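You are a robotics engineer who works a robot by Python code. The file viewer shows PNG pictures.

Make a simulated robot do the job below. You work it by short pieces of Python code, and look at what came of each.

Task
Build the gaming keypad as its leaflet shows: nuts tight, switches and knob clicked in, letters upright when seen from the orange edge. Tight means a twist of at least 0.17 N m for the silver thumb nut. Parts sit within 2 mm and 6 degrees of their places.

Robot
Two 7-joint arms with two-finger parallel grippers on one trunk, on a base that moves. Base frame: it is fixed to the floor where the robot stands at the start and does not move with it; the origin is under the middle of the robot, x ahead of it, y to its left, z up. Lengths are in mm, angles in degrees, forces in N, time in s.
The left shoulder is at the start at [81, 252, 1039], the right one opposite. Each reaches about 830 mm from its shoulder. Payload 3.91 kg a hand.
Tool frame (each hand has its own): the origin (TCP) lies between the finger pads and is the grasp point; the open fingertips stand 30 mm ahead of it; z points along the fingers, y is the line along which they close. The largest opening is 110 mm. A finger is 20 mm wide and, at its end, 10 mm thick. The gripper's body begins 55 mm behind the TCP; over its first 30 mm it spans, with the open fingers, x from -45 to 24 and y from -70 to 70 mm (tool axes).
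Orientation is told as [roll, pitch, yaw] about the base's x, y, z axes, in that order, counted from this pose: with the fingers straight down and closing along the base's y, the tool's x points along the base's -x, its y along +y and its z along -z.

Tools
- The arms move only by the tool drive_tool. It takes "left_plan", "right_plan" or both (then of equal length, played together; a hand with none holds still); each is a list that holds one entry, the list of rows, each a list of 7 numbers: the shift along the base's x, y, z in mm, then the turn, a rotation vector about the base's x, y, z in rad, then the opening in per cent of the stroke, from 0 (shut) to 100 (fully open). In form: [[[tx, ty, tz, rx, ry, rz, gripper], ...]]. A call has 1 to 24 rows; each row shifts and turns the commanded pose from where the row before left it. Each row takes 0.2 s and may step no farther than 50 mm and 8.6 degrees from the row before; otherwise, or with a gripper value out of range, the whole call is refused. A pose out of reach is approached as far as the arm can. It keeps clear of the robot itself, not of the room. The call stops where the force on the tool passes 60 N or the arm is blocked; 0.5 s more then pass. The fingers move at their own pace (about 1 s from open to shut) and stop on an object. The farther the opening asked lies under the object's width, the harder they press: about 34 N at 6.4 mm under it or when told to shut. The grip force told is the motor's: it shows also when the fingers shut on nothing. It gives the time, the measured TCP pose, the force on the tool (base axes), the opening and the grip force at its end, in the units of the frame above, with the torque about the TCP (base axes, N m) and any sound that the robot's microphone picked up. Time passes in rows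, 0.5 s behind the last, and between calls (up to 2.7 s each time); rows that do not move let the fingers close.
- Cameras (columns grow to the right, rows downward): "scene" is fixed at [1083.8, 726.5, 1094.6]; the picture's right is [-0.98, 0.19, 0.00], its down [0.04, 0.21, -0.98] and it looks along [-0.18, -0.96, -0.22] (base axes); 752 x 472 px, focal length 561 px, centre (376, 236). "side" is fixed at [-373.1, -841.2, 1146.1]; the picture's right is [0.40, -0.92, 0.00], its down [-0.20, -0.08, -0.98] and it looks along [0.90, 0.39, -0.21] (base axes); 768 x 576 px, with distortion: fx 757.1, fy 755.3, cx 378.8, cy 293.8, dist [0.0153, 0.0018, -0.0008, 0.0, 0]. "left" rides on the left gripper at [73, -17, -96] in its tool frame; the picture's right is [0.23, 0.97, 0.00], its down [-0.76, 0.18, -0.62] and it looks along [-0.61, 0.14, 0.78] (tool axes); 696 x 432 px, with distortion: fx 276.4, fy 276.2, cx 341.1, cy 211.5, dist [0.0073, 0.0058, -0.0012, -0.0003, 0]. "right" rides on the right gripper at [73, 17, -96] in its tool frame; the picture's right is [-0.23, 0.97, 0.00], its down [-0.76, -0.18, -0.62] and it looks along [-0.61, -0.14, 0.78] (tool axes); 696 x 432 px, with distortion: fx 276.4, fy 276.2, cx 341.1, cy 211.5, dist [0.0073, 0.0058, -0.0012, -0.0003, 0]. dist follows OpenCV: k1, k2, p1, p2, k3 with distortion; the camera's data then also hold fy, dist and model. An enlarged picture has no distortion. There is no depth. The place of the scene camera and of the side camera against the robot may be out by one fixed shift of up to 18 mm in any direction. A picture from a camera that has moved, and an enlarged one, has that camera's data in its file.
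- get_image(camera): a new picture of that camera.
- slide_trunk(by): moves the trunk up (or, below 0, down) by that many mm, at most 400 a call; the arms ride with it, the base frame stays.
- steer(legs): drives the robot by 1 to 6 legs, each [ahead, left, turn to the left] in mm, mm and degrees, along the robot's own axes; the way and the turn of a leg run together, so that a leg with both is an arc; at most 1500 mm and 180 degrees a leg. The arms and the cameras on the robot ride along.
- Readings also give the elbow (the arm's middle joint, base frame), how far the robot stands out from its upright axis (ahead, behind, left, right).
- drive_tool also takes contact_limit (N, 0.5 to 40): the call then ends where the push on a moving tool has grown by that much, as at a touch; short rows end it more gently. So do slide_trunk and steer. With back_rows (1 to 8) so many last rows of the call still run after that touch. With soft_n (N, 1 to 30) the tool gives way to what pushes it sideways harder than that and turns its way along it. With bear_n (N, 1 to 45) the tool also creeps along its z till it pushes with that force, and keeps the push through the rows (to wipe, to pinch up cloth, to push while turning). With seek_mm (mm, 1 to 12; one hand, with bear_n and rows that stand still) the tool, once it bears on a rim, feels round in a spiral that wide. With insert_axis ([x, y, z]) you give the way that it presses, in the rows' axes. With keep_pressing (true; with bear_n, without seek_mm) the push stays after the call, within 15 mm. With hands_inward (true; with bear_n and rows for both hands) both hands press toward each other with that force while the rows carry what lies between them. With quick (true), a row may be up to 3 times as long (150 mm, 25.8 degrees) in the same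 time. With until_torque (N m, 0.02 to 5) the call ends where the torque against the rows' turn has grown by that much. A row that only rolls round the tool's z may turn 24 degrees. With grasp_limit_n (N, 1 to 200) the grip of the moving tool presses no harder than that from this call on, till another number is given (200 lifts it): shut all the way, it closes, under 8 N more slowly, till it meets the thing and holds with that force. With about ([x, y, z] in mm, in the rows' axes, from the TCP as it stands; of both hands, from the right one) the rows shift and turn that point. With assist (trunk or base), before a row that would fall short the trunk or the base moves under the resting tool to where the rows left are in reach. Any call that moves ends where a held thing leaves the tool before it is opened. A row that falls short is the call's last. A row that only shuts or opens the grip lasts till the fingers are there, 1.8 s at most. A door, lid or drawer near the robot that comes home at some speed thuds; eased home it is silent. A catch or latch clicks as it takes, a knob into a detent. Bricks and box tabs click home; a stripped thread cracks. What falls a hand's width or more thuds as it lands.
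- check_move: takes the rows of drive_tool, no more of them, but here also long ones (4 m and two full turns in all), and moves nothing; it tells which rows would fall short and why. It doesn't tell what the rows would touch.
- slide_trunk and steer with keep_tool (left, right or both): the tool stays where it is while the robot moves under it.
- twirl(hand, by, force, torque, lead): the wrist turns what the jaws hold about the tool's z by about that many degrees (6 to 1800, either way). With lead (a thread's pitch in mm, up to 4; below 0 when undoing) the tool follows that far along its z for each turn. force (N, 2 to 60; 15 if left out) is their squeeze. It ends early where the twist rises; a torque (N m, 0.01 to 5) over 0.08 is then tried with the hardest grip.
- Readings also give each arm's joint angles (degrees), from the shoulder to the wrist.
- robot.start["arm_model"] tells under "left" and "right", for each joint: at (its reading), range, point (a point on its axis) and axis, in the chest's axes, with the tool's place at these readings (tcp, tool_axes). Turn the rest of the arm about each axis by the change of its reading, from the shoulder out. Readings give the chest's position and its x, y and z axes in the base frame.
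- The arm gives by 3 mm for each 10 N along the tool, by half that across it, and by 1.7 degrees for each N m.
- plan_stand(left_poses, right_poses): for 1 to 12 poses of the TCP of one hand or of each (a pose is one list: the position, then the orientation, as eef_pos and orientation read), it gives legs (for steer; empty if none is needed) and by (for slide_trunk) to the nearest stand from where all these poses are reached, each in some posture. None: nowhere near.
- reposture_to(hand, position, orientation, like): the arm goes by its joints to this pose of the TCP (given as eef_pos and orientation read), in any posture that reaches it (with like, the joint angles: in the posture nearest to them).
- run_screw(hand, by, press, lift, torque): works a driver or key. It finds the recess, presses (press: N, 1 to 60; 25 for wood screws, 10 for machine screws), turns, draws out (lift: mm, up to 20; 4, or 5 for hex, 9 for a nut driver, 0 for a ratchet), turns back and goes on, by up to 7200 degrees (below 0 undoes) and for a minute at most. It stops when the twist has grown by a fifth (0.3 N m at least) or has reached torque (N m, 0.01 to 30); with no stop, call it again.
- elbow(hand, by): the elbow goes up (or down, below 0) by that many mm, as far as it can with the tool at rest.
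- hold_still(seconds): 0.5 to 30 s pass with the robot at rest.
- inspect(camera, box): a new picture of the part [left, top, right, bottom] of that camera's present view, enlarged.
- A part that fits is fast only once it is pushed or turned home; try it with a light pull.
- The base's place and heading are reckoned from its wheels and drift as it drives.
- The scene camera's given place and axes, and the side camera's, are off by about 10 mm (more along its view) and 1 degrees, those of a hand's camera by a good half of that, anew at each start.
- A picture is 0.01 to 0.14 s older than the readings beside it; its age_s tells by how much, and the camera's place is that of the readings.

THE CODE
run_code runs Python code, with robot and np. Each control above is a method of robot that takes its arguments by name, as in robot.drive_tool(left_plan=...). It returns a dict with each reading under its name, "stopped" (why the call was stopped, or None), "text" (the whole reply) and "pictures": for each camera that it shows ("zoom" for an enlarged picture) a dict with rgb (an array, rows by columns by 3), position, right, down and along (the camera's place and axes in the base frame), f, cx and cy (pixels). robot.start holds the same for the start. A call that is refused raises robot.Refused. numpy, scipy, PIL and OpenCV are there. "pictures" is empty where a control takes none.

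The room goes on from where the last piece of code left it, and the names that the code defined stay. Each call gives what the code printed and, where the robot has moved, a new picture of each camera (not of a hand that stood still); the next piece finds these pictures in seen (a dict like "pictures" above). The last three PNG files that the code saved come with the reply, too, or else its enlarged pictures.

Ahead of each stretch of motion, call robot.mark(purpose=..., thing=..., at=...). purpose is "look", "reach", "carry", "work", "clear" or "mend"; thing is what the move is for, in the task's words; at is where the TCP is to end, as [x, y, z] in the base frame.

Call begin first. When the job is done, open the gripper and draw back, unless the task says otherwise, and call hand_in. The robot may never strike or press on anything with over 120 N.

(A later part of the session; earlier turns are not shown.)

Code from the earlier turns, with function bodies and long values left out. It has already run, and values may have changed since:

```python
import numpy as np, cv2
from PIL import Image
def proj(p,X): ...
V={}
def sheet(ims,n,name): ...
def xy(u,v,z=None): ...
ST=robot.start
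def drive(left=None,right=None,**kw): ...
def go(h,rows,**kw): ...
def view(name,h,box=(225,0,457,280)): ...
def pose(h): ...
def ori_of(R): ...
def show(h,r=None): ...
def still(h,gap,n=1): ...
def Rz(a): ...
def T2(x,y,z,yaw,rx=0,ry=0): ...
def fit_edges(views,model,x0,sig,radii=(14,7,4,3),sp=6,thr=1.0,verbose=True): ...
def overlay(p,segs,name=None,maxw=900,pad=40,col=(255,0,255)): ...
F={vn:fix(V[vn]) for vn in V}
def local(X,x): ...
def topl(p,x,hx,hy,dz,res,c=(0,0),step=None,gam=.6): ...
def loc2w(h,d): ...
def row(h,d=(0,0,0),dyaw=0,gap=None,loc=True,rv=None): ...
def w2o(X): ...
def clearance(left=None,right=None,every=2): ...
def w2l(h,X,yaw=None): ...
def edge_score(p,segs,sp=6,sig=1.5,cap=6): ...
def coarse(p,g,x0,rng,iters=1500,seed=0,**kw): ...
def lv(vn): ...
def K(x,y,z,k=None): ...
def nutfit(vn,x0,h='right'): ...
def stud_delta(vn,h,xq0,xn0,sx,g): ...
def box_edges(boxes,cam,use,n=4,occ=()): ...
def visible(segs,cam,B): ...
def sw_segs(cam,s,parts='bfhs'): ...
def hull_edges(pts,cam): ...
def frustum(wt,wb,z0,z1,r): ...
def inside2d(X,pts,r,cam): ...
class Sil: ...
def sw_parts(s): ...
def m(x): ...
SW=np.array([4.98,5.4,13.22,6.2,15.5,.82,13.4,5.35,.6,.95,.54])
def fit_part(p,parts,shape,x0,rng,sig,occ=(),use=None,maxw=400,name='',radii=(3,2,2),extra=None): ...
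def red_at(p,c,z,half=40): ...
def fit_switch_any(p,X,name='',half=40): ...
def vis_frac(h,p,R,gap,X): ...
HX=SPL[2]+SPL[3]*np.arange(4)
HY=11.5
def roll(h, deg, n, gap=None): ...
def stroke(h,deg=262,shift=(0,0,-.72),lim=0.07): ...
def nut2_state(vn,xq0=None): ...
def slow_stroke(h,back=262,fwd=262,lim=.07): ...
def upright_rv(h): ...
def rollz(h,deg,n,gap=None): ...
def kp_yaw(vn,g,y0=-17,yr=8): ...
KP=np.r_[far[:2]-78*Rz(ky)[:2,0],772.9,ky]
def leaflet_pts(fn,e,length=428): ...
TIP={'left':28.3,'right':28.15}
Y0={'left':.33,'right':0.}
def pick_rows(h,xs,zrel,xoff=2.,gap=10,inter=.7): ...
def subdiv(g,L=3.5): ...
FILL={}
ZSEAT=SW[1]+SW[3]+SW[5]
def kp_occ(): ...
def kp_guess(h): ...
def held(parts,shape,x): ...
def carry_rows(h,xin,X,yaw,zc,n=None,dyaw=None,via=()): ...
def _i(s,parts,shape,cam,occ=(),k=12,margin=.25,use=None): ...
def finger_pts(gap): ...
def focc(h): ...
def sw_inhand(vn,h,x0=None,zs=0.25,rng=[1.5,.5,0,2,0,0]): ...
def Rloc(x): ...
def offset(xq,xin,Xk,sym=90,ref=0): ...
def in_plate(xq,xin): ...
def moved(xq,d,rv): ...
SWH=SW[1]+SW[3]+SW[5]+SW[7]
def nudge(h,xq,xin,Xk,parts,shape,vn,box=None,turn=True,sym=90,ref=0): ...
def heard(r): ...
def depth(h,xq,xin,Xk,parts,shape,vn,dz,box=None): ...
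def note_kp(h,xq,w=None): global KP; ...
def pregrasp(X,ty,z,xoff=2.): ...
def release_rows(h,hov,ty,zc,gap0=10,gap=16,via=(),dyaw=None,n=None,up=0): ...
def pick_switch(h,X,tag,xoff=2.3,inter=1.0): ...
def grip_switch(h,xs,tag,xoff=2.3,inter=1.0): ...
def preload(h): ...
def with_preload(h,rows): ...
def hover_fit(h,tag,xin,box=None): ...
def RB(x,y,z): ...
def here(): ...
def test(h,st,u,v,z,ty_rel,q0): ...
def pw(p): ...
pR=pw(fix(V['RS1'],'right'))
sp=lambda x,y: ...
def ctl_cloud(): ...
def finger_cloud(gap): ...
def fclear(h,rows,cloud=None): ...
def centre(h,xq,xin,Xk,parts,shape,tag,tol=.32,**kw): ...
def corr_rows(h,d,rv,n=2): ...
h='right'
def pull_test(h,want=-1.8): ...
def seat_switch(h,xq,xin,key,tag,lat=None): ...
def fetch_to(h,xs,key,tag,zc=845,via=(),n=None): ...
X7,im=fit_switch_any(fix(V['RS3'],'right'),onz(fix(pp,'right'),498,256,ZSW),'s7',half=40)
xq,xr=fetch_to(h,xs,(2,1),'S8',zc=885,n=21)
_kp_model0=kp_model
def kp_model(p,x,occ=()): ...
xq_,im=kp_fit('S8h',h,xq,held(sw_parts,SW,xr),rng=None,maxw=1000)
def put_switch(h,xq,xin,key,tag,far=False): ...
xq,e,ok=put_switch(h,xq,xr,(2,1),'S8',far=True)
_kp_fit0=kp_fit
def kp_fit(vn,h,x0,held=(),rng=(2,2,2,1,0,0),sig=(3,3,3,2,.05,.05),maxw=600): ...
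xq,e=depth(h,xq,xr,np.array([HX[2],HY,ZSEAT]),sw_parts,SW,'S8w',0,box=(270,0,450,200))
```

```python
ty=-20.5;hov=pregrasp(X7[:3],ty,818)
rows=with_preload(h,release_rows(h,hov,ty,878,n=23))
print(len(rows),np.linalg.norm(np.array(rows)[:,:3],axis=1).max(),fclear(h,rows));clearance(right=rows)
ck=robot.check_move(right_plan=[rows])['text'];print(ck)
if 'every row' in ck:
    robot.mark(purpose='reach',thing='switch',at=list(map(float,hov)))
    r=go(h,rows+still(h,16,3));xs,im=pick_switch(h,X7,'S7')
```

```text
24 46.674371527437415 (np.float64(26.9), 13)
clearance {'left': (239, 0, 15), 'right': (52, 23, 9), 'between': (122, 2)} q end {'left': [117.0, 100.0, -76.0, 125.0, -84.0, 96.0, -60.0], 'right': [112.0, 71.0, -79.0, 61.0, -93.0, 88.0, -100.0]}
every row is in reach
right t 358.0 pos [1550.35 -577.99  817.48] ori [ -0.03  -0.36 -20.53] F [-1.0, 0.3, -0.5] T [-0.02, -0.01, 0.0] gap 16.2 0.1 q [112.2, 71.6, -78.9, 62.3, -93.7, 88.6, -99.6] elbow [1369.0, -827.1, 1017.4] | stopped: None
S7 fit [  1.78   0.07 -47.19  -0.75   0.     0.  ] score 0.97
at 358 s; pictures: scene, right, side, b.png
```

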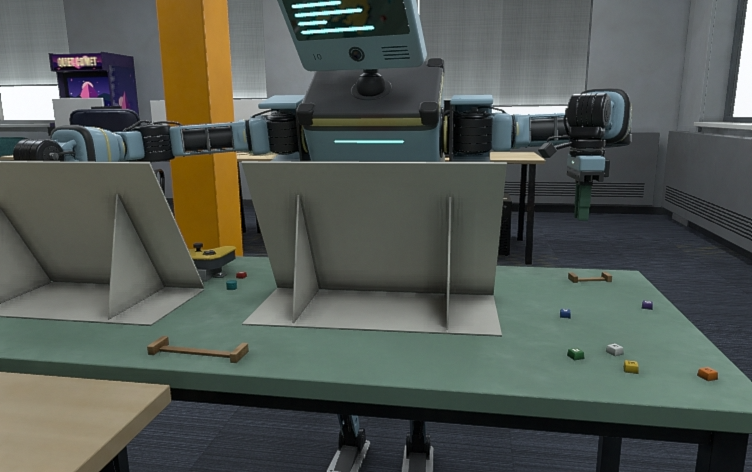

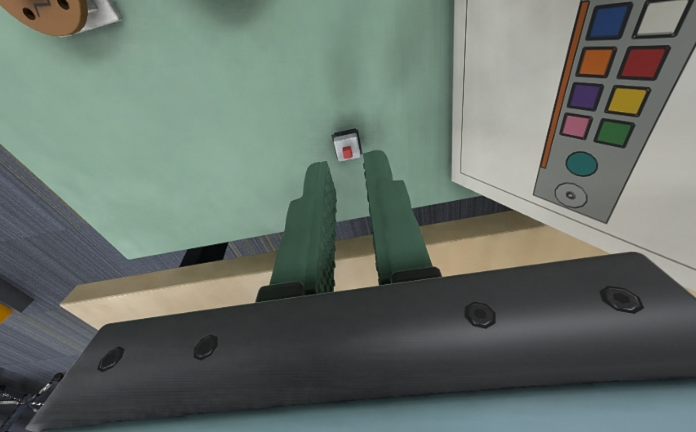

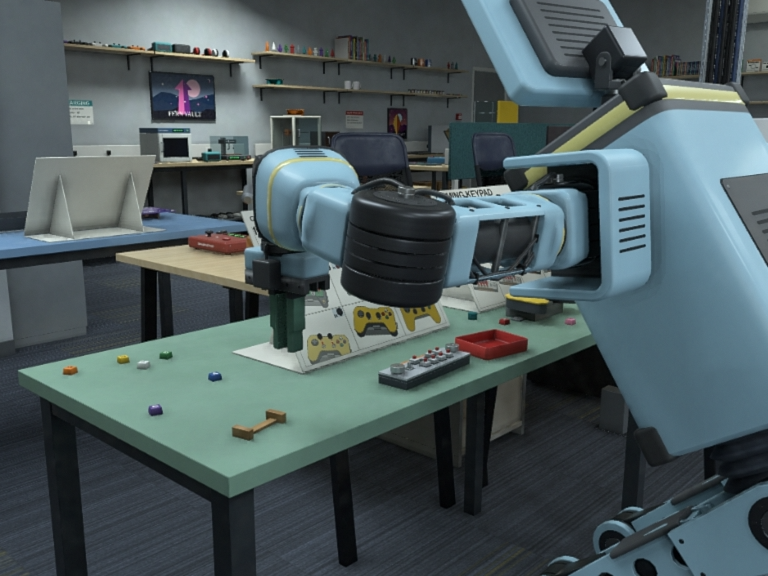

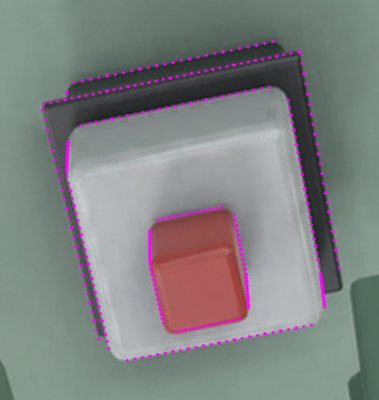

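```python
xq,xr=fetch_to(h,xs,(2,-1),'S7',zc=885,n=24)
```

```text
right t 359.6 pos [1551.32 -577.51  792.34] ori [  0.08  -0.44 -20.94] F [0.3, 0.1, -0.1] T [-0.01, 0.01, 0.03] gap 12.4 15.8 q [109.2, 70.9, -79.2, 61.3, -93.0, 85.2, -99.5] elbow [1366.1, -828.0, 1011.2] | stopped: None
S7b in hand fit [  0.87   0.05 -22.75  -0.19   0.     0.  ] score 0.94
bad grip
at 360 s; pictures: scene, right, side, c.png
```

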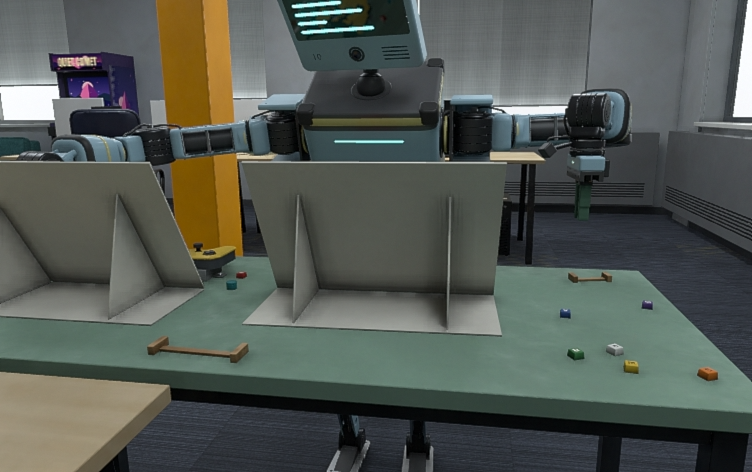

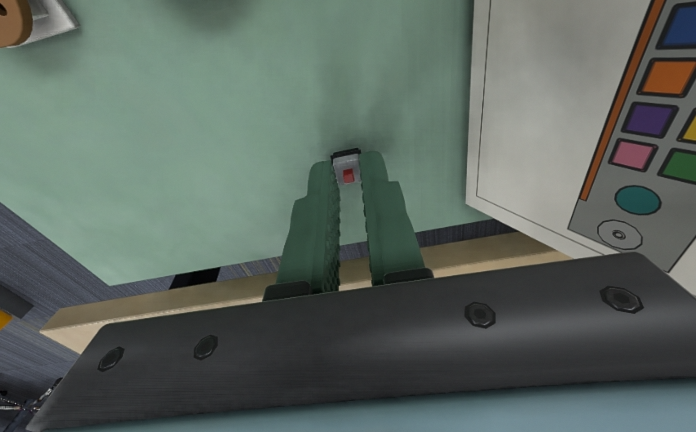

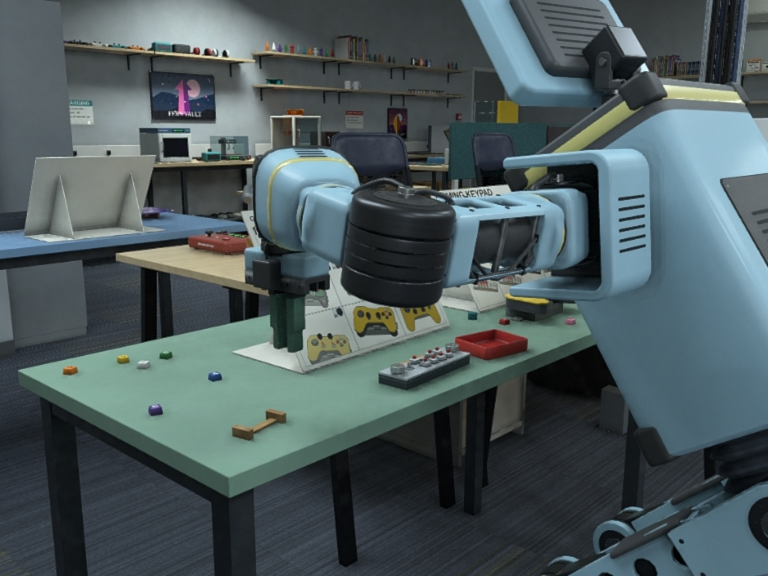

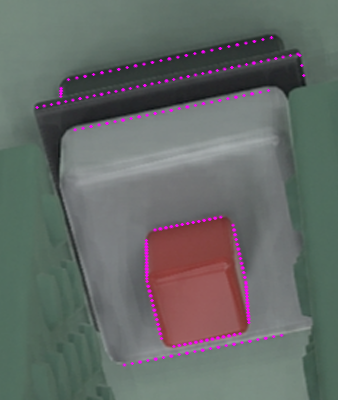

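```python
x,im=fit_part(lv('S7b'),sw_parts,SW,[1.5,0,-21.5,0,0,0],[1.5,.5,2,1,0,0],[2,.5,2,3,0,0],occ=focc(h),name='z free');Image.fromarray(im).save('a.png')
print('tips below housing top by',x[2]-SW[1]+TIP[h], 'by height', 769.6-SW[1]-(pose(h)[0][2]-TIP[h]))
```

```text
z free fit [  1.74  -0.09 -21.39   0.14   0.     0.  ] score 0.90
tips below housing top by 1.3580551722704897 by height 0.014569846569884248
at 360 s; pictures: a.png
```

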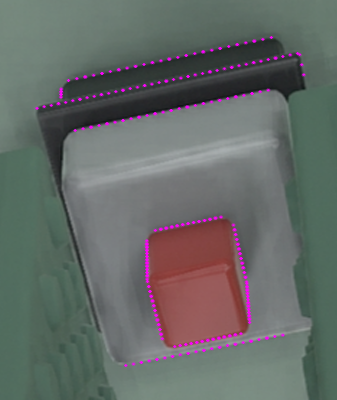

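```python
robot.mark(purpose='mend',thing='switch',at=list(map(float,pose(h)[0]+[0,0,1.5])))
r=go(h,[row(h,gap=16),row(h,(0,0,1.5),gap=16),row(h,gap=16),row(h,gap=0)],grasp_limit_n=18)
view('S7c',h,(290,125,406,197));xr,im=fit_part(lv('S7c'),sw_parts,SW,[1.8,0,-23,0,0,0],[1.5,.5,1.5,1,0,0],[2,.5,1,3,0,0],occ=focc(h),name='z free');Image.fromarray(im).save('a.png')
```

```text
right t 361.1 pos [1550.08 -577.71  793.46] ori [ -0.16  -0.32 -21.12] F [0.7, -0.3, 0.4] T [0.0, -0.01, -0.01] gap 3.9 23.4 q [109.3, 71.0, -79.2, 61.3, -93.1, 85.4, -99.4] elbow [1366.1, -828.0, 1011.2] | stopped: None
z free fit [  1.55  -0.09 -22.88   0.21   0.     0.  ] score 0.83
at 361 s; pictures: scene, right, side, a.png
```

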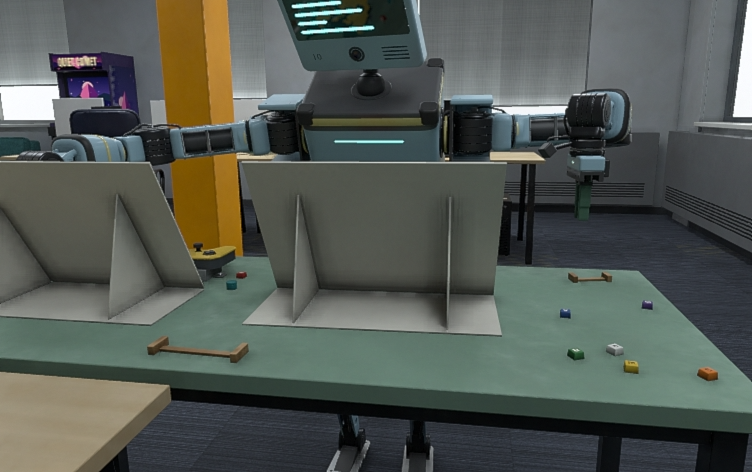

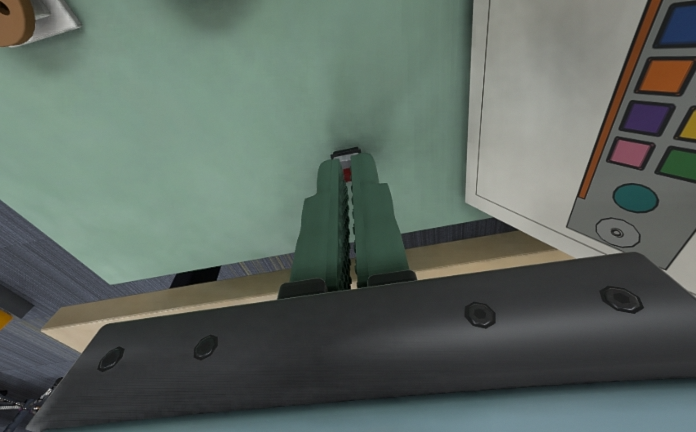

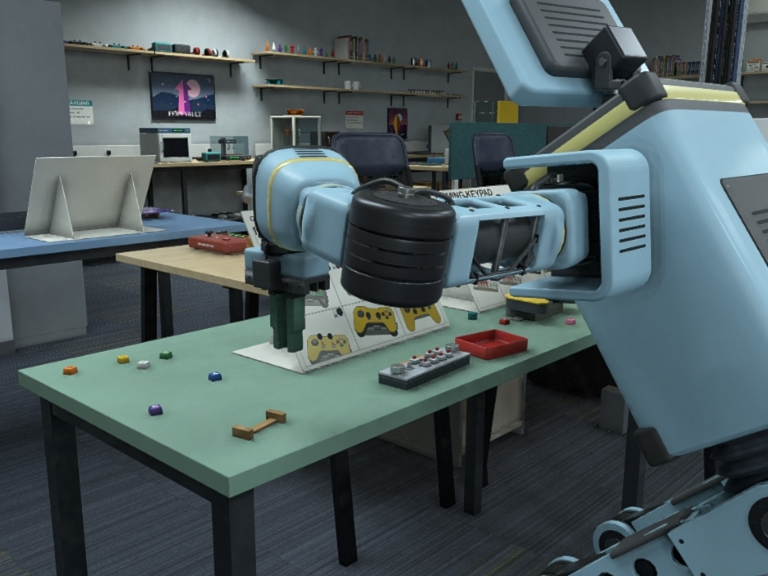

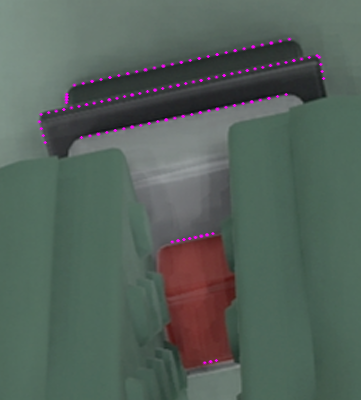

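```python
key=(2,-1);hole=np.array([HX[2],-HY,0]);rows,tg=carry_rows(h,xr,K(*hole[:2],SWH+6),KP[3],885,n=24);rows=rows+still(h,0,2)
print(np.linalg.norm(np.array(rows)[:,:3],axis=1).max(),fclear(h,rows));clearance(right=rows)
robot.mark(purpose='carry',thing='switch',at=list(map(float,tg)))
r=go(h,rows)
view('S7h',h,(235,0,435,200));x2,im=fit_part(lv('S7h'),sw_parts,SW,xr,None,[2,.5,0,3,0,0],occ=focc(h),name='in hand')
xq,im2=kp_fit('S7h',h,kp_guess(h),held(sw_parts,SW,x2),rng=(3,3,3,1,0,0),maxw=600);sheet([im2,im],2,'b.png');note_kp(h,xq);xr=x2
print('off hole',in_plate(xq,x2)-hole)
```

```text
45.9640728483953 (np.float64(34.7), 9)
clearance {'left': (239, 0, 15), 'right': (54, 0, 9), 'between': (125, 22)} q end {'left': [118.0, 100.0, -75.0, 125.0, -84.0, 97.0, -60.0], 'right': [118.0, -11.0, -89.0, 87.0, -96.0, 92.0, 4.0]}
right t 367.1 pos [ 766.99 -415.63  821.92] ori [  0.2    0.17 -16.32] F [-0.9, 0.2, -0.2] T [0.04, 0.0, 0.0] gap 4.0 17.6 q [116.7, -10.9, -88.2, 87.0, -97.2, 92.6, 3.4] elbow [1057.6, -512.7, 998.1] | stopped: None
in hand fit [  1.58  -0.05 -22.88  -0.     0.     0.  ] score 0.91
S7h plate [  5.9   13.67 -48.65   0.13   0.11   0.11] n 385 score 1.00
off hole [-0.47 -2.16 25.79]
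at 367 s; pictures: scene, right, side, b.png
```

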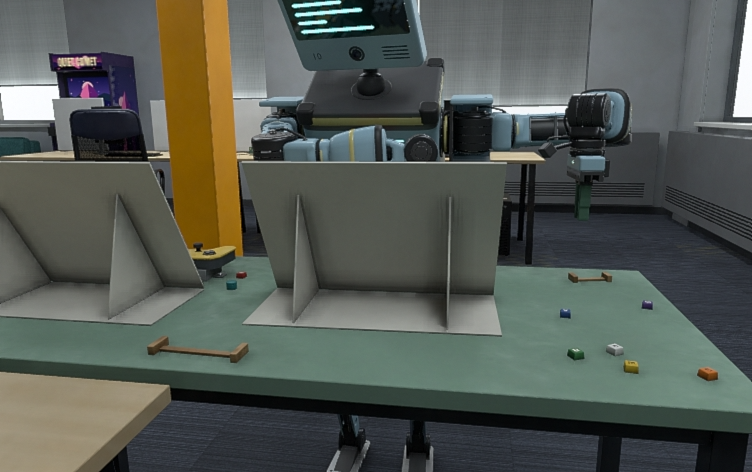

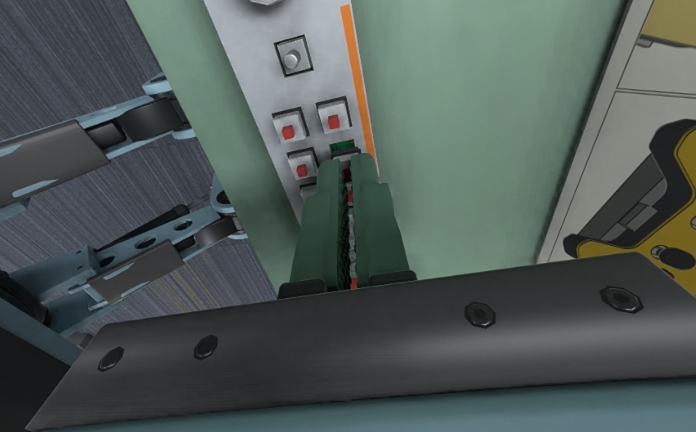

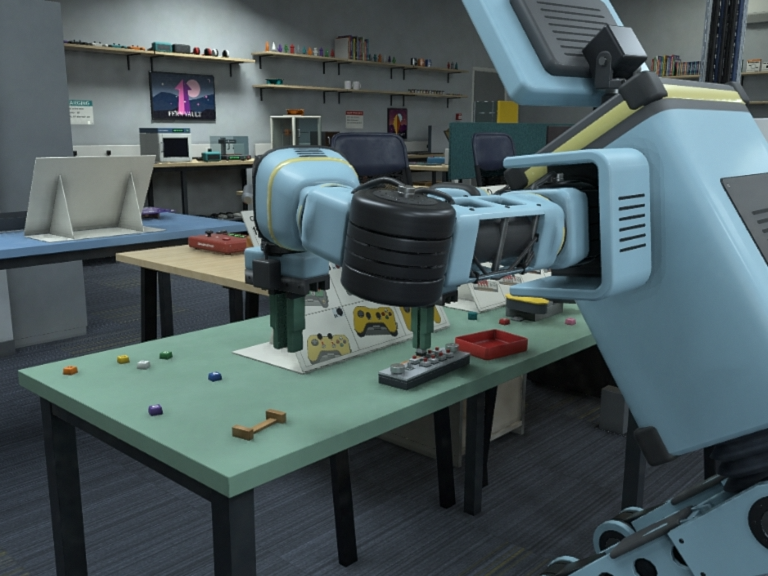

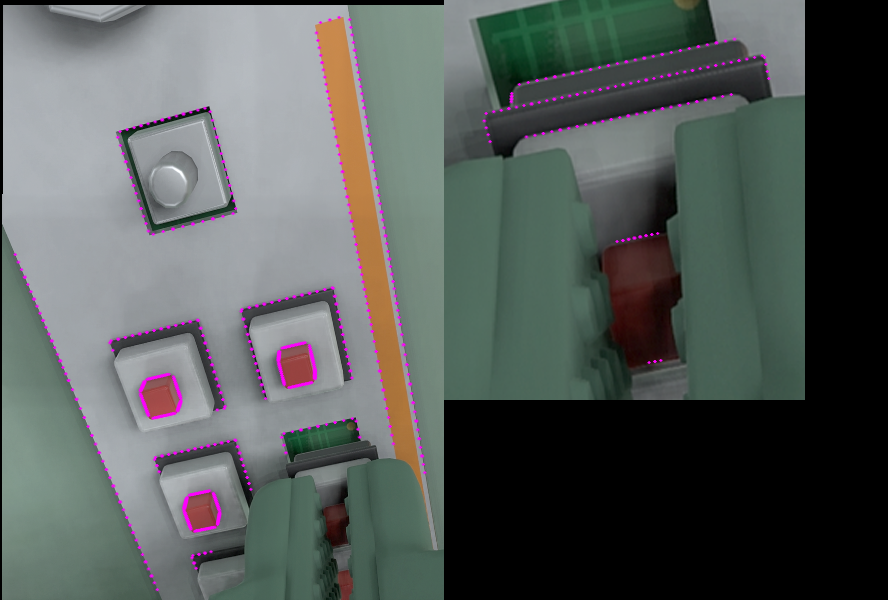

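```python
xq,e,ok=put_switch(h,xq,xr,(2,-1),'S7',far=True);print(ok,FILL,KP)
```

```text
right t 368.0 pos [ 765.48 -416.57  816.4 ] ori [  0.21   0.11 -16.34] F [0.2, 0.4, -0.4] T [-0.01, -0.02, -0.01] gap 4.0 17.0 q [116.3, -11.0, -88.6, 87.1, -97.6, 92.3, 3.7] elbow [1057.4, -513.0, 998.3] | stopped: None
S7f plate [  5.48  11.84 -43.77   0.07   0.18   0.09] n 310 score 1.00
error [ 0.21  0.76 -0.65] yaw -0.08
right t 368.7 pos [ 767.63 -416.35  814.75] ori [  0.26   0.06 -16.29] F [1.0, -0.2, -0.3] T [-0.01, -0.04, 0.01] gap 4.0 17.1 q [116.1, -11.0, -88.8, 87.1, -97.7, 92.1, 3.7] elbow [1058.3, -513.0, 999.2] | stopped: None
S7cn0 plate [  5.51  11.9  -41.78   0.13   0.23   0.02] n 285 score 1.00
error [-0.04 -0.36 -0.32] yaw -0.14
STOPPED stopped in row 7 (right hand): the force on the tool changed by as much as was asked; the commanded pose now lies on the row's line, as far along as the tool got
['heard: snap'] [0.6, -1.3, 0.3]
pull 1.3 [-0.46, -0.12, -2.37] []
S7s plate [  5.36  11.48 -35.57   0.12   0.24   0.21] n 260 score 1.00
off seat [0.07 0.03 0.31]
True {(0, -1): 'sw', (0, 1): 'sw', (3, -1): 'sw', (3, 1): 'sw', (1, 1): 'sw', (1, -1): 'sw', (2, 1): 'sw', (2, -1): 'sw'} [ 757.68 -426.35  773.45  163.8 ]
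at 372 s; pictures: scene, right, side, a.png
```

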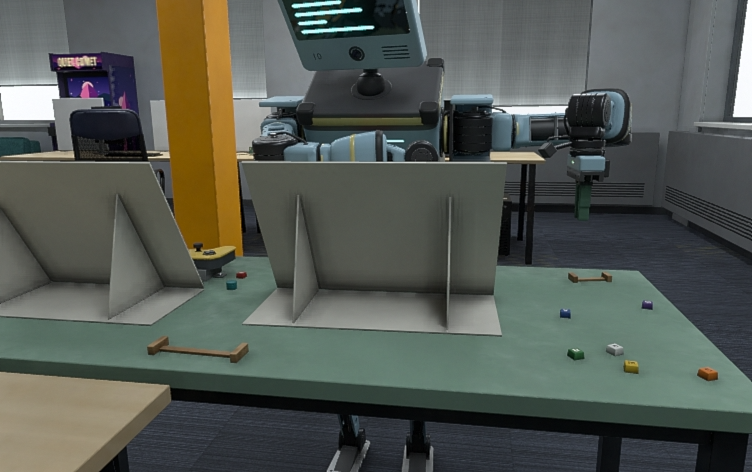

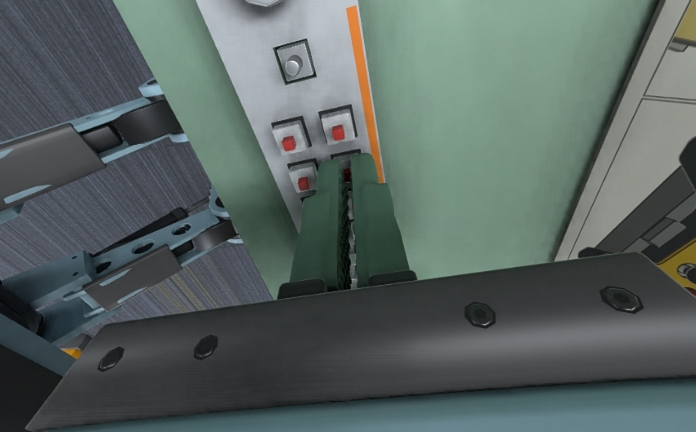

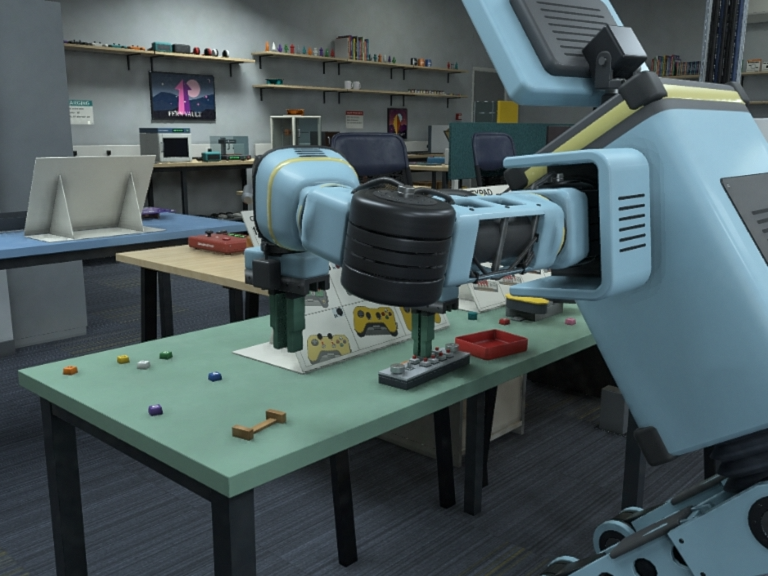

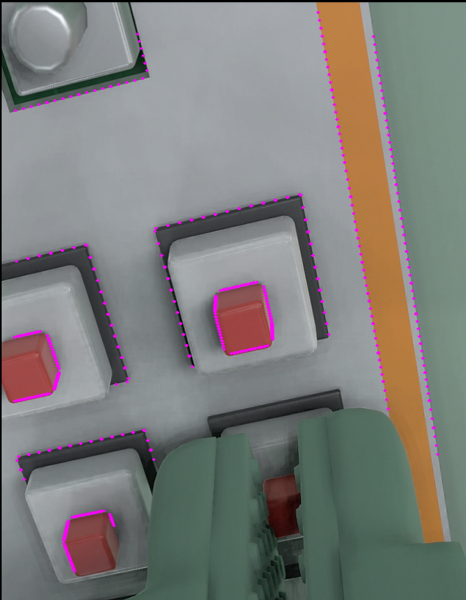

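```python
def cap_parts(s):
    wt,wb,H_,r_=s;return [(frustum(wt,wb,0,-H_,r_),r_)]
CAP=np.array([15.,18.,11.,.9])
def fit_any(p,X,parts,shape,name='',yaws=range(-45,45,5),occ=(),rng=[3,3,0,5,0,0],sig=[2,2,0,5,0,0]):
    best=None
    for yaw in yaws:
        x=np.r_[X[:3],yaw,0,0];g=Sil(parts,shape,local(p['position'],x))(shape);x_,s_=coarse(p,g,x,[rng[0],rng[1],0,2,0,0],iters=250,sp=3)
        s_=edge_score(p,T2(*x_)(g),sp=3)
        if best is None or s_>best[0]: best=(s_,x_)
    return fit_part(p,parts,shape,best[1],[1,1,0,3,0,0],sig,name=name,occ=occ)
ims=[];XC={}
for nm,X in(('W',xy(841,424.6,763)),('F',xy(937.3,526.7,763))):
    for tag,p in(('R',pR),('sd',F['sd0'])):
        x,im=fit_any(p,X,cap_parts,CAP,nm+tag);ims.append(im);XC[nm,tag]=x
sheet(ims,4,'a.png')
```

```text
WR fit [1183.07 -467.38  763.    -28.9     0.      0.  ] score 0.99
Wsd fit [1181.05 -467.48  763.    -30.78    0.      0.  ] score 1.00
FR fit [1239.8  -597.73  763.    -22.41    0.      0.  ] score 0.90
Fsd fit [1240.   -595.89  763.    -22.91    0.      0.  ] score 1.00
at 372 s; pictures: a.png
```

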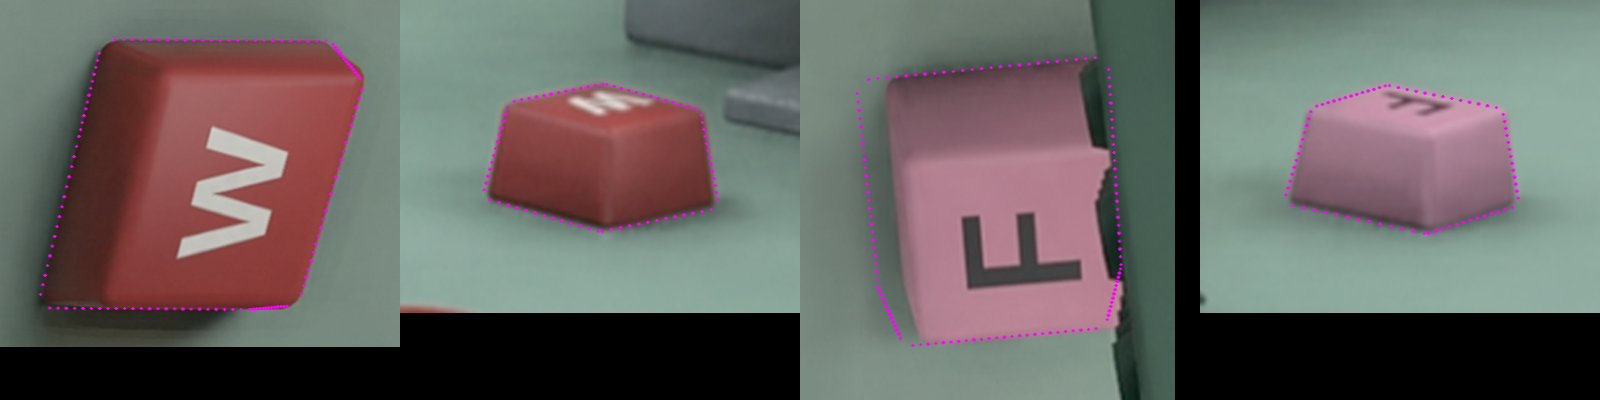

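```python
obs=[(pR,XC['W','R']),(F['sd0'],XC['W','sd']),(F['sd0'],XC['F','sd'])]
sils=[Sil(cap_parts,CAP,local(p['position'],x)) for p,x in obs]
def mdl(z):
    s=z[:4];return [T2(z[4+3*i],z[5+3*i],752+s[2],z[6+3*i])(sils[i](s)) for i in range(3)]
z0=np.r_[CAP,np.concatenate([x[[0,1,3]] for p,x in obs])]
z=fit_edges([p for p,x in obs],mdl,z0,np.r_[1,1,1,.3,[2,2,3]*3],radii=(4,3,2),sp=2,thr=.5,verbose=False);print(z)
sheet([overlay(p,g,maxw=400,pad=25) for (p,x),g in zip(obs,mdl(z))],3,'a.png')
sheet([topl(pR,np.r_[z[4:6],752+z[2],z[6]],12,12,0,.06),topl(pR,np.r_[1240.4,-595.9,752+z[2],-22.6],12,12,0,.06)],2,'b.png')
```

```text
[  15.53   18.     10.92    1.11 1182.99 -467.46  -28.85 1180.98 -467.48  -29.33 1239.88 -595.89  -22.14]
at 372 s; pictures: a.png, b.png
```

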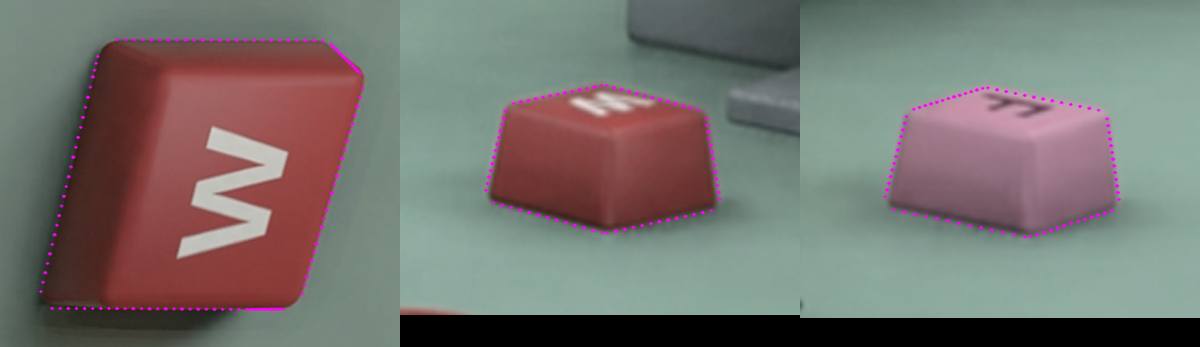

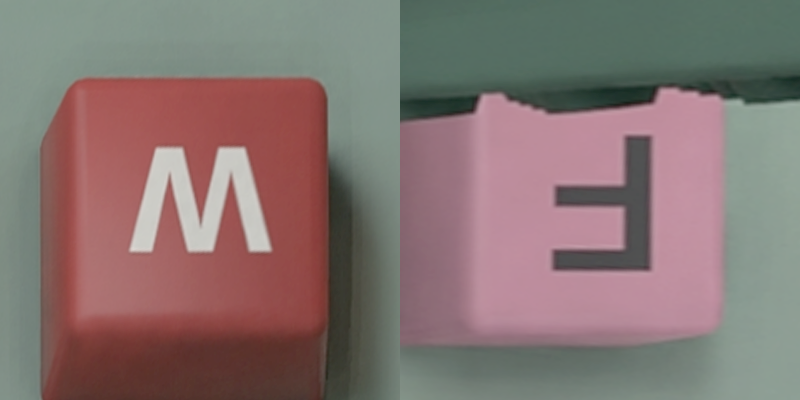

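```python
CAP=np.array([15.45,18.,10.95,1.1]);ZCAP=762.95
XW=np.r_[w2o([1183.0,-467.45,ZCAP]),151.1];XF=np.r_[w2o([1240.6,-595.9,ZCAP]),157.6]
def pick_cap(h,X,tag):
    view(tag+'a',h,(290,95,406,185));y0=(X[3]-ori_of(pose(h)[1])[2]+45)%90-45
    xs,im=fit_part(lv(tag+'a'),cap_parts,CAP,np.r_[w2l(h,X[:3]),y0,0,0],[5,5,0,5,0,0],[2,2,.5,3,0,0],occ=focc(h),name=tag)
    xs[3]+=90*np.round(((X[3]-180-ori_of(pose(h)[1])[2]-xs[3]+180)%360-180)/90)
    sheet([im,topl(lv(tag+'a'),xs[:4],12,12,0,.06)],2,'b.png');return xs
ty=XW[3]-180;hov=pregrasp(XW[:3],ty,814)
rows=with_preload(h,release_rows(h,hov,ty,845,gap=25))+still(h,25,3)
print(len(rows),fclear(h,rows));clearance(right=rows)
robot.mark(purpose='reach',thing='red W cap',at=list(map(float,hov)))
r=go(h,rows);xs=pick_cap(h,XW,'W');print(xs)
```

```text
19 (np.float64(22.0), 15)
clearance {'left': (239, 0, 15), 'right': (81, 16, 8), 'between': (140, 0)} q end {'left': [118.0, 100.0, -75.0, 125.0, -84.0, 97.0, -60.0], 'right': [114.0, 50.0, -84.0, 115.0, -96.0, 91.0, -17.0]}
right t 375.7 pos [1145.07 -468.55  813.19] ori [  0.17  -0.35 -28.76] F [0.9, 0.0, -0.2] T [0.01, 0.0, 0.0] gap 25.1 0.1 q [112.7, 50.0, -83.3, 115.3, -97.2, 91.9, -16.9] elbow [1336.8, -709.9, 1002.2] | stopped: None
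W fit [  3.24  -1.06 -51.62  -0.06   0.     0.  ] score 1.00
[  3.24  -1.06 -51.62  -0.06   0.     0.  ]
at 376 s; pictures: scene, right, side, b.png
```

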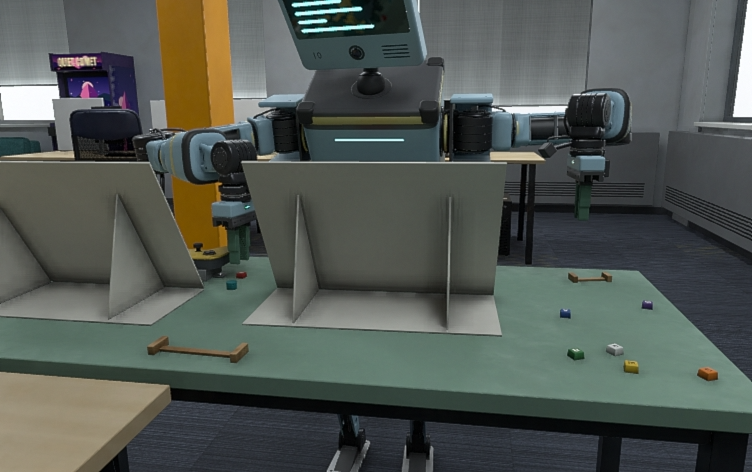

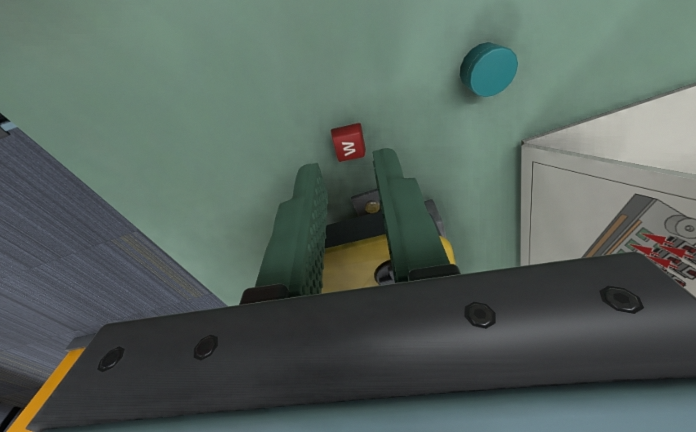

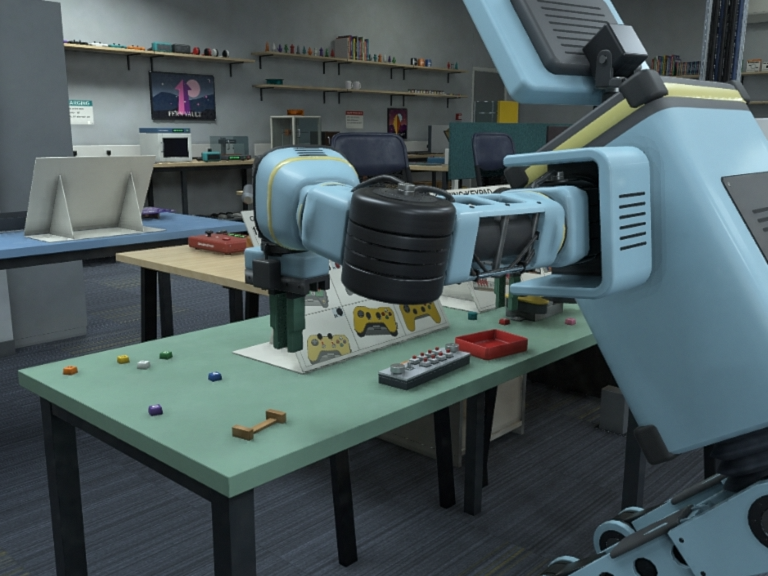

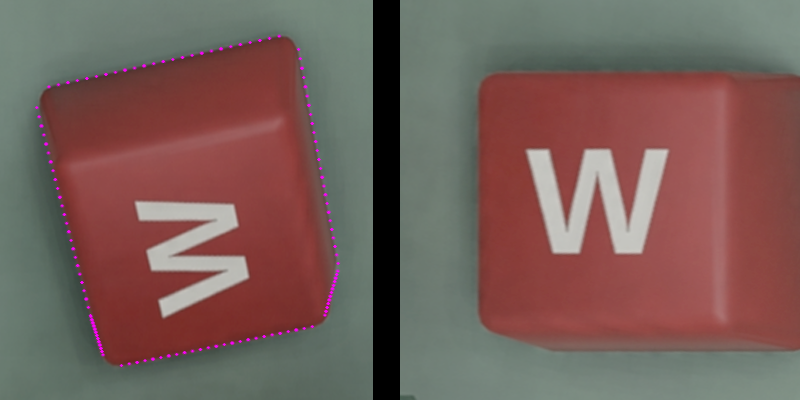

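```python
view('KN0',h,(430,30,546,110));view('LC',h,(500,120,616,192))
def grip_cap(h,xs,tag,d=6,xoff=1.5,gap=23,lim=18):
    robot.mark(purpose='reach',thing='cap',at=list(map(float,pose(h)[0]+loc2w(h,xs[:3])+[0,0,TIP[h]-d])))
    xs_=xs.copy();xs_[3]=(xs[3]+45)%90-45
    rows=pick_rows(h,xs_,-d,xoff,gap=gap,inter=0)
    r=drive(**{h:rows[:-1]+still(h,gap,1)});view(tag+'o',h,(290,125,406,197))
    x,im=fit_part(lv(tag+'o'),cap_parts,CAP,[xoff,Y0[h],-TIP[h]+d,0,0,0],[2,2,1.5,2,0,0],[2,2,1,3,0,0],occ=focc(h),name=tag+' open')
    return x,im
x,im=grip_cap(h,xs,'W');show(h);Image.fromarray(im).save('a.png');Image.fromarray(V['KN0']['rgb']).save('b.png')
```

```text
W open fit [  0.96  -0.38 -22.14  -0.04   0.     0.  ] score 0.99
right t 377.0 pos [1143.42 -467.73  785.02] ori [ -0.24  -0.51 -28.81] F [-0.5, 0.1, -0.1] T [-0.02, 0.01, -0.01] gap 23.1 0.1 q [109.8, 49.2, -84.7, 113.8, -100.2, 89.5, -17.4] elbow [1335.1, -704.5, 986.8] | stopped: None
at 377 s; pictures: scene, right, side, a.png, b.png
```

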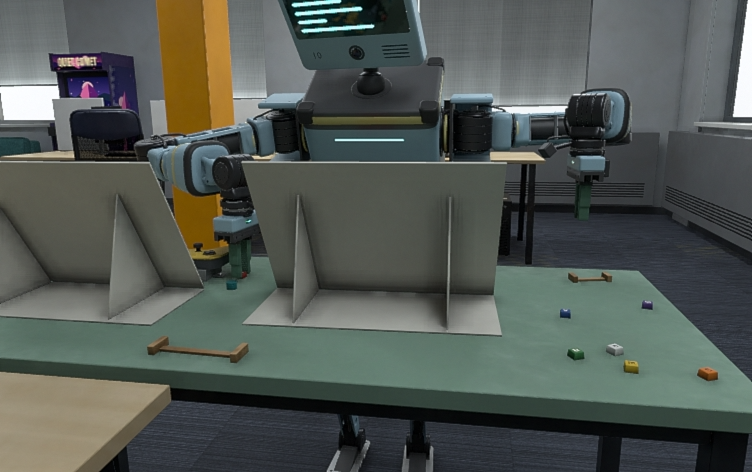

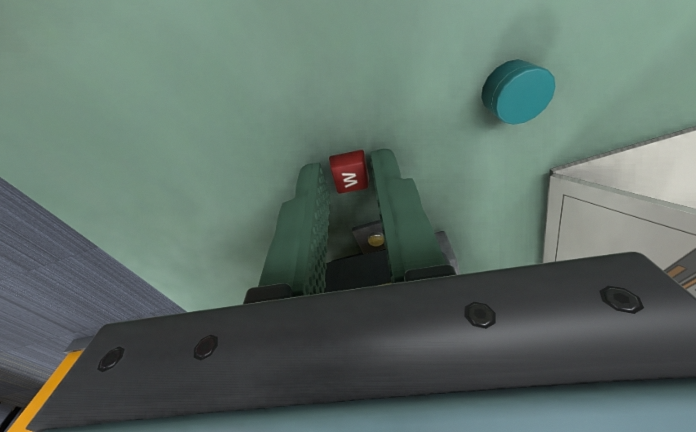

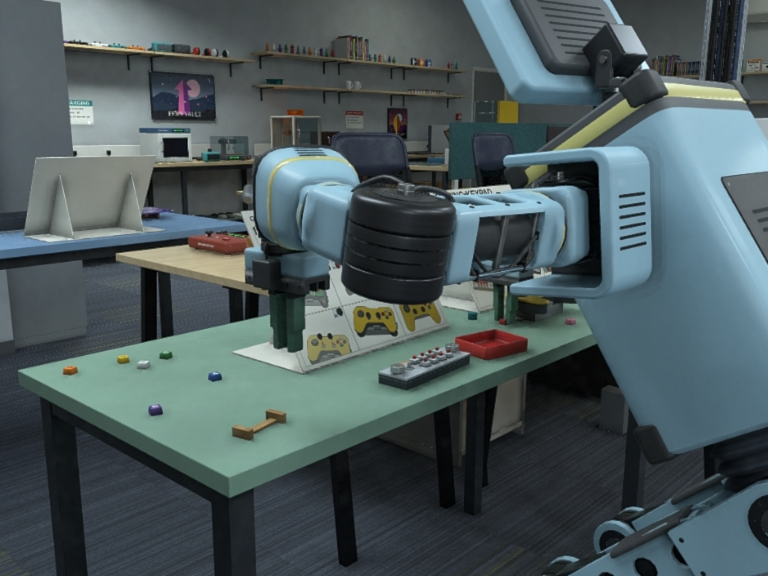

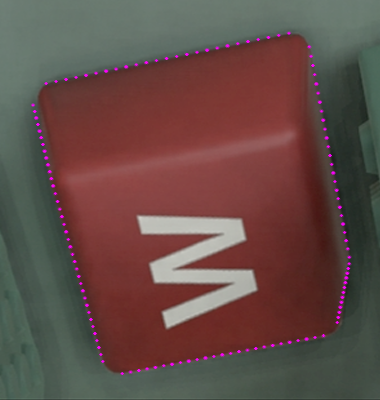

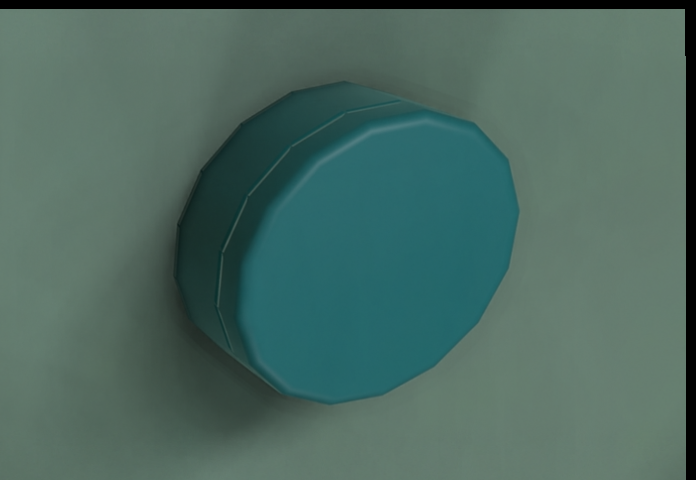

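```python
view('KN1',h,(460,50,576,130))
def cap_inhand(vn,h,x0,zs=.3,rng=[1,.6,0,1.5,0,0]):
    return fit_part(lv(vn),cap_parts,CAP,x0,rng,[2,.5,zs,3,0,0],occ=focc(h),name=vn+' in hand')
def carry_cap(h,x,key,tag,zc=845,via=(),n=None,lim=18,turn=0,dyaw=None):
    """x: pose in the hand (yaw folded to +-45); turn: cap's letter yaw in the hand beyond that (multiple of 90)"""
    r=go(h,[row(h,gap=0)],grasp_limit_n=lim)
    if not 13<ST[h+'_finger_gap']<18: print('bad grip');return None,x
    view(tag+'b',h,(290,125,406,197));x=np.r_[x[0],Y0[h],x[2],0,0,0];x,im0=cap_inhand(tag+'b',h,x)
    hole=np.array([HX[key[0]],key[1]*HY,0]);rows,tg=carry_rows(h,x,K(*hole[:2],ZSEAT+CAP[2]+5),KP[3]-turn,zc,via=via,n=n,dyaw=dyaw);rows=with_preload(h,rows)+still(h,0,2)
    robot.mark(purpose='carry',thing=tag+' cap',at=list(map(float,tg)))
    r=go(h,rows)
    view(tag+'h',h,(245,0,455,200));x2,im=cap_inhand(tag+'h',h,x,0,None)
    xq,im2=kp_fit(tag+'h',h,kp_guess(h),held(cap_parts,CAP,x2),rng=(3,3,3,1,0,0),maxw=600);sheet([im2,im,im0],3,'b.png');note_kp(h,xq)
    print('off stem',in_plate(xq,x2)-hole);return xq,x2
xq,xr=carry_cap(h,x,(1,1),'W')
```

```text
right t 377.8 pos [1143.32 -467.68  785.49] ori [ -0.22  -0.49 -28.8 ] F [-0.2, -0.7, 0.6] T [-0.03, 0.06, 0.01] gap 15.6 14.8 q [109.8, 49.2, -84.7, 113.8, -100.1, 89.5, -17.4] elbow [1335.1, -704.5, 986.8] | stopped: None
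Wb in hand fit [  0.61   0.07 -22.66   0.02   0.     0.  ] score 1.00
STOPPED stopped in row 3 (right hand): the held thing left the tool; the commanded pose is now the measured one
right t 378.8 pos [1145.46 -465.46  812.87] ori [ -0.18  -0.56 -28.68] F [-0.5, -0.6, 0.3] T [0.03, 0.02, -0.01] gap 0.0 26.6 q [112.9, 49.4, -83.8, 114.5, -97.0, 91.8, -17.2] elbow [1333.4, -705.5, 1002.4] | stopped: stopped in row 3 (right hand): the held thing left the tool; the commanded pose is now the measured one
Wh in hand fit [  0.63   0.29 -22.66  -0.84   0.     0.  ] score 0.47
Traceback (most recent call last):
  File "code83", line 41, in kp_fit
    if rng is not None: x,_=coarse(p,kp_model(p,x,occ),x,rng,sp=2)
                            ~~~~~~^^^^^^^^^^^^^^^^^^^^^^^^^^^^^^^^
  File "code41", line 12, in coarse
    s=differential_evolution(f,list(zip(x0[fr]-rng[fr],x0[fr]+rng[fr])),popsize=20,maxiter=45,seed=seed,polish=False,tol=1e-4,x0=x0[fr])
  File "code41", line 11, in f
    def f(z): x=x0.copy();x[fr]=z;return -edge_score(p,T2(*x)(g),**kw)
                                          ~~~~~~~~~~^^^^^^^^^^^^^^^^^^
  File "code41", line 5, in edge_score
    a=cv2.remap(g,(C+N)[...,0].astype(np.float32),(C+N)[...,1].astype(np.float32),cv2.INTER_LINEAR)
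cv2.error: OpenCV(4.12.0) /io/opencv/modules/imgproc/src/imgwarp.cpp:1703: error: (-215:Assertion failed) !_map1.empty() in function 'remap'
at 379 s; pictures: scene, right, side, 1066_zoom.png, 1067_zoom.png, 1068_zoom.png
```

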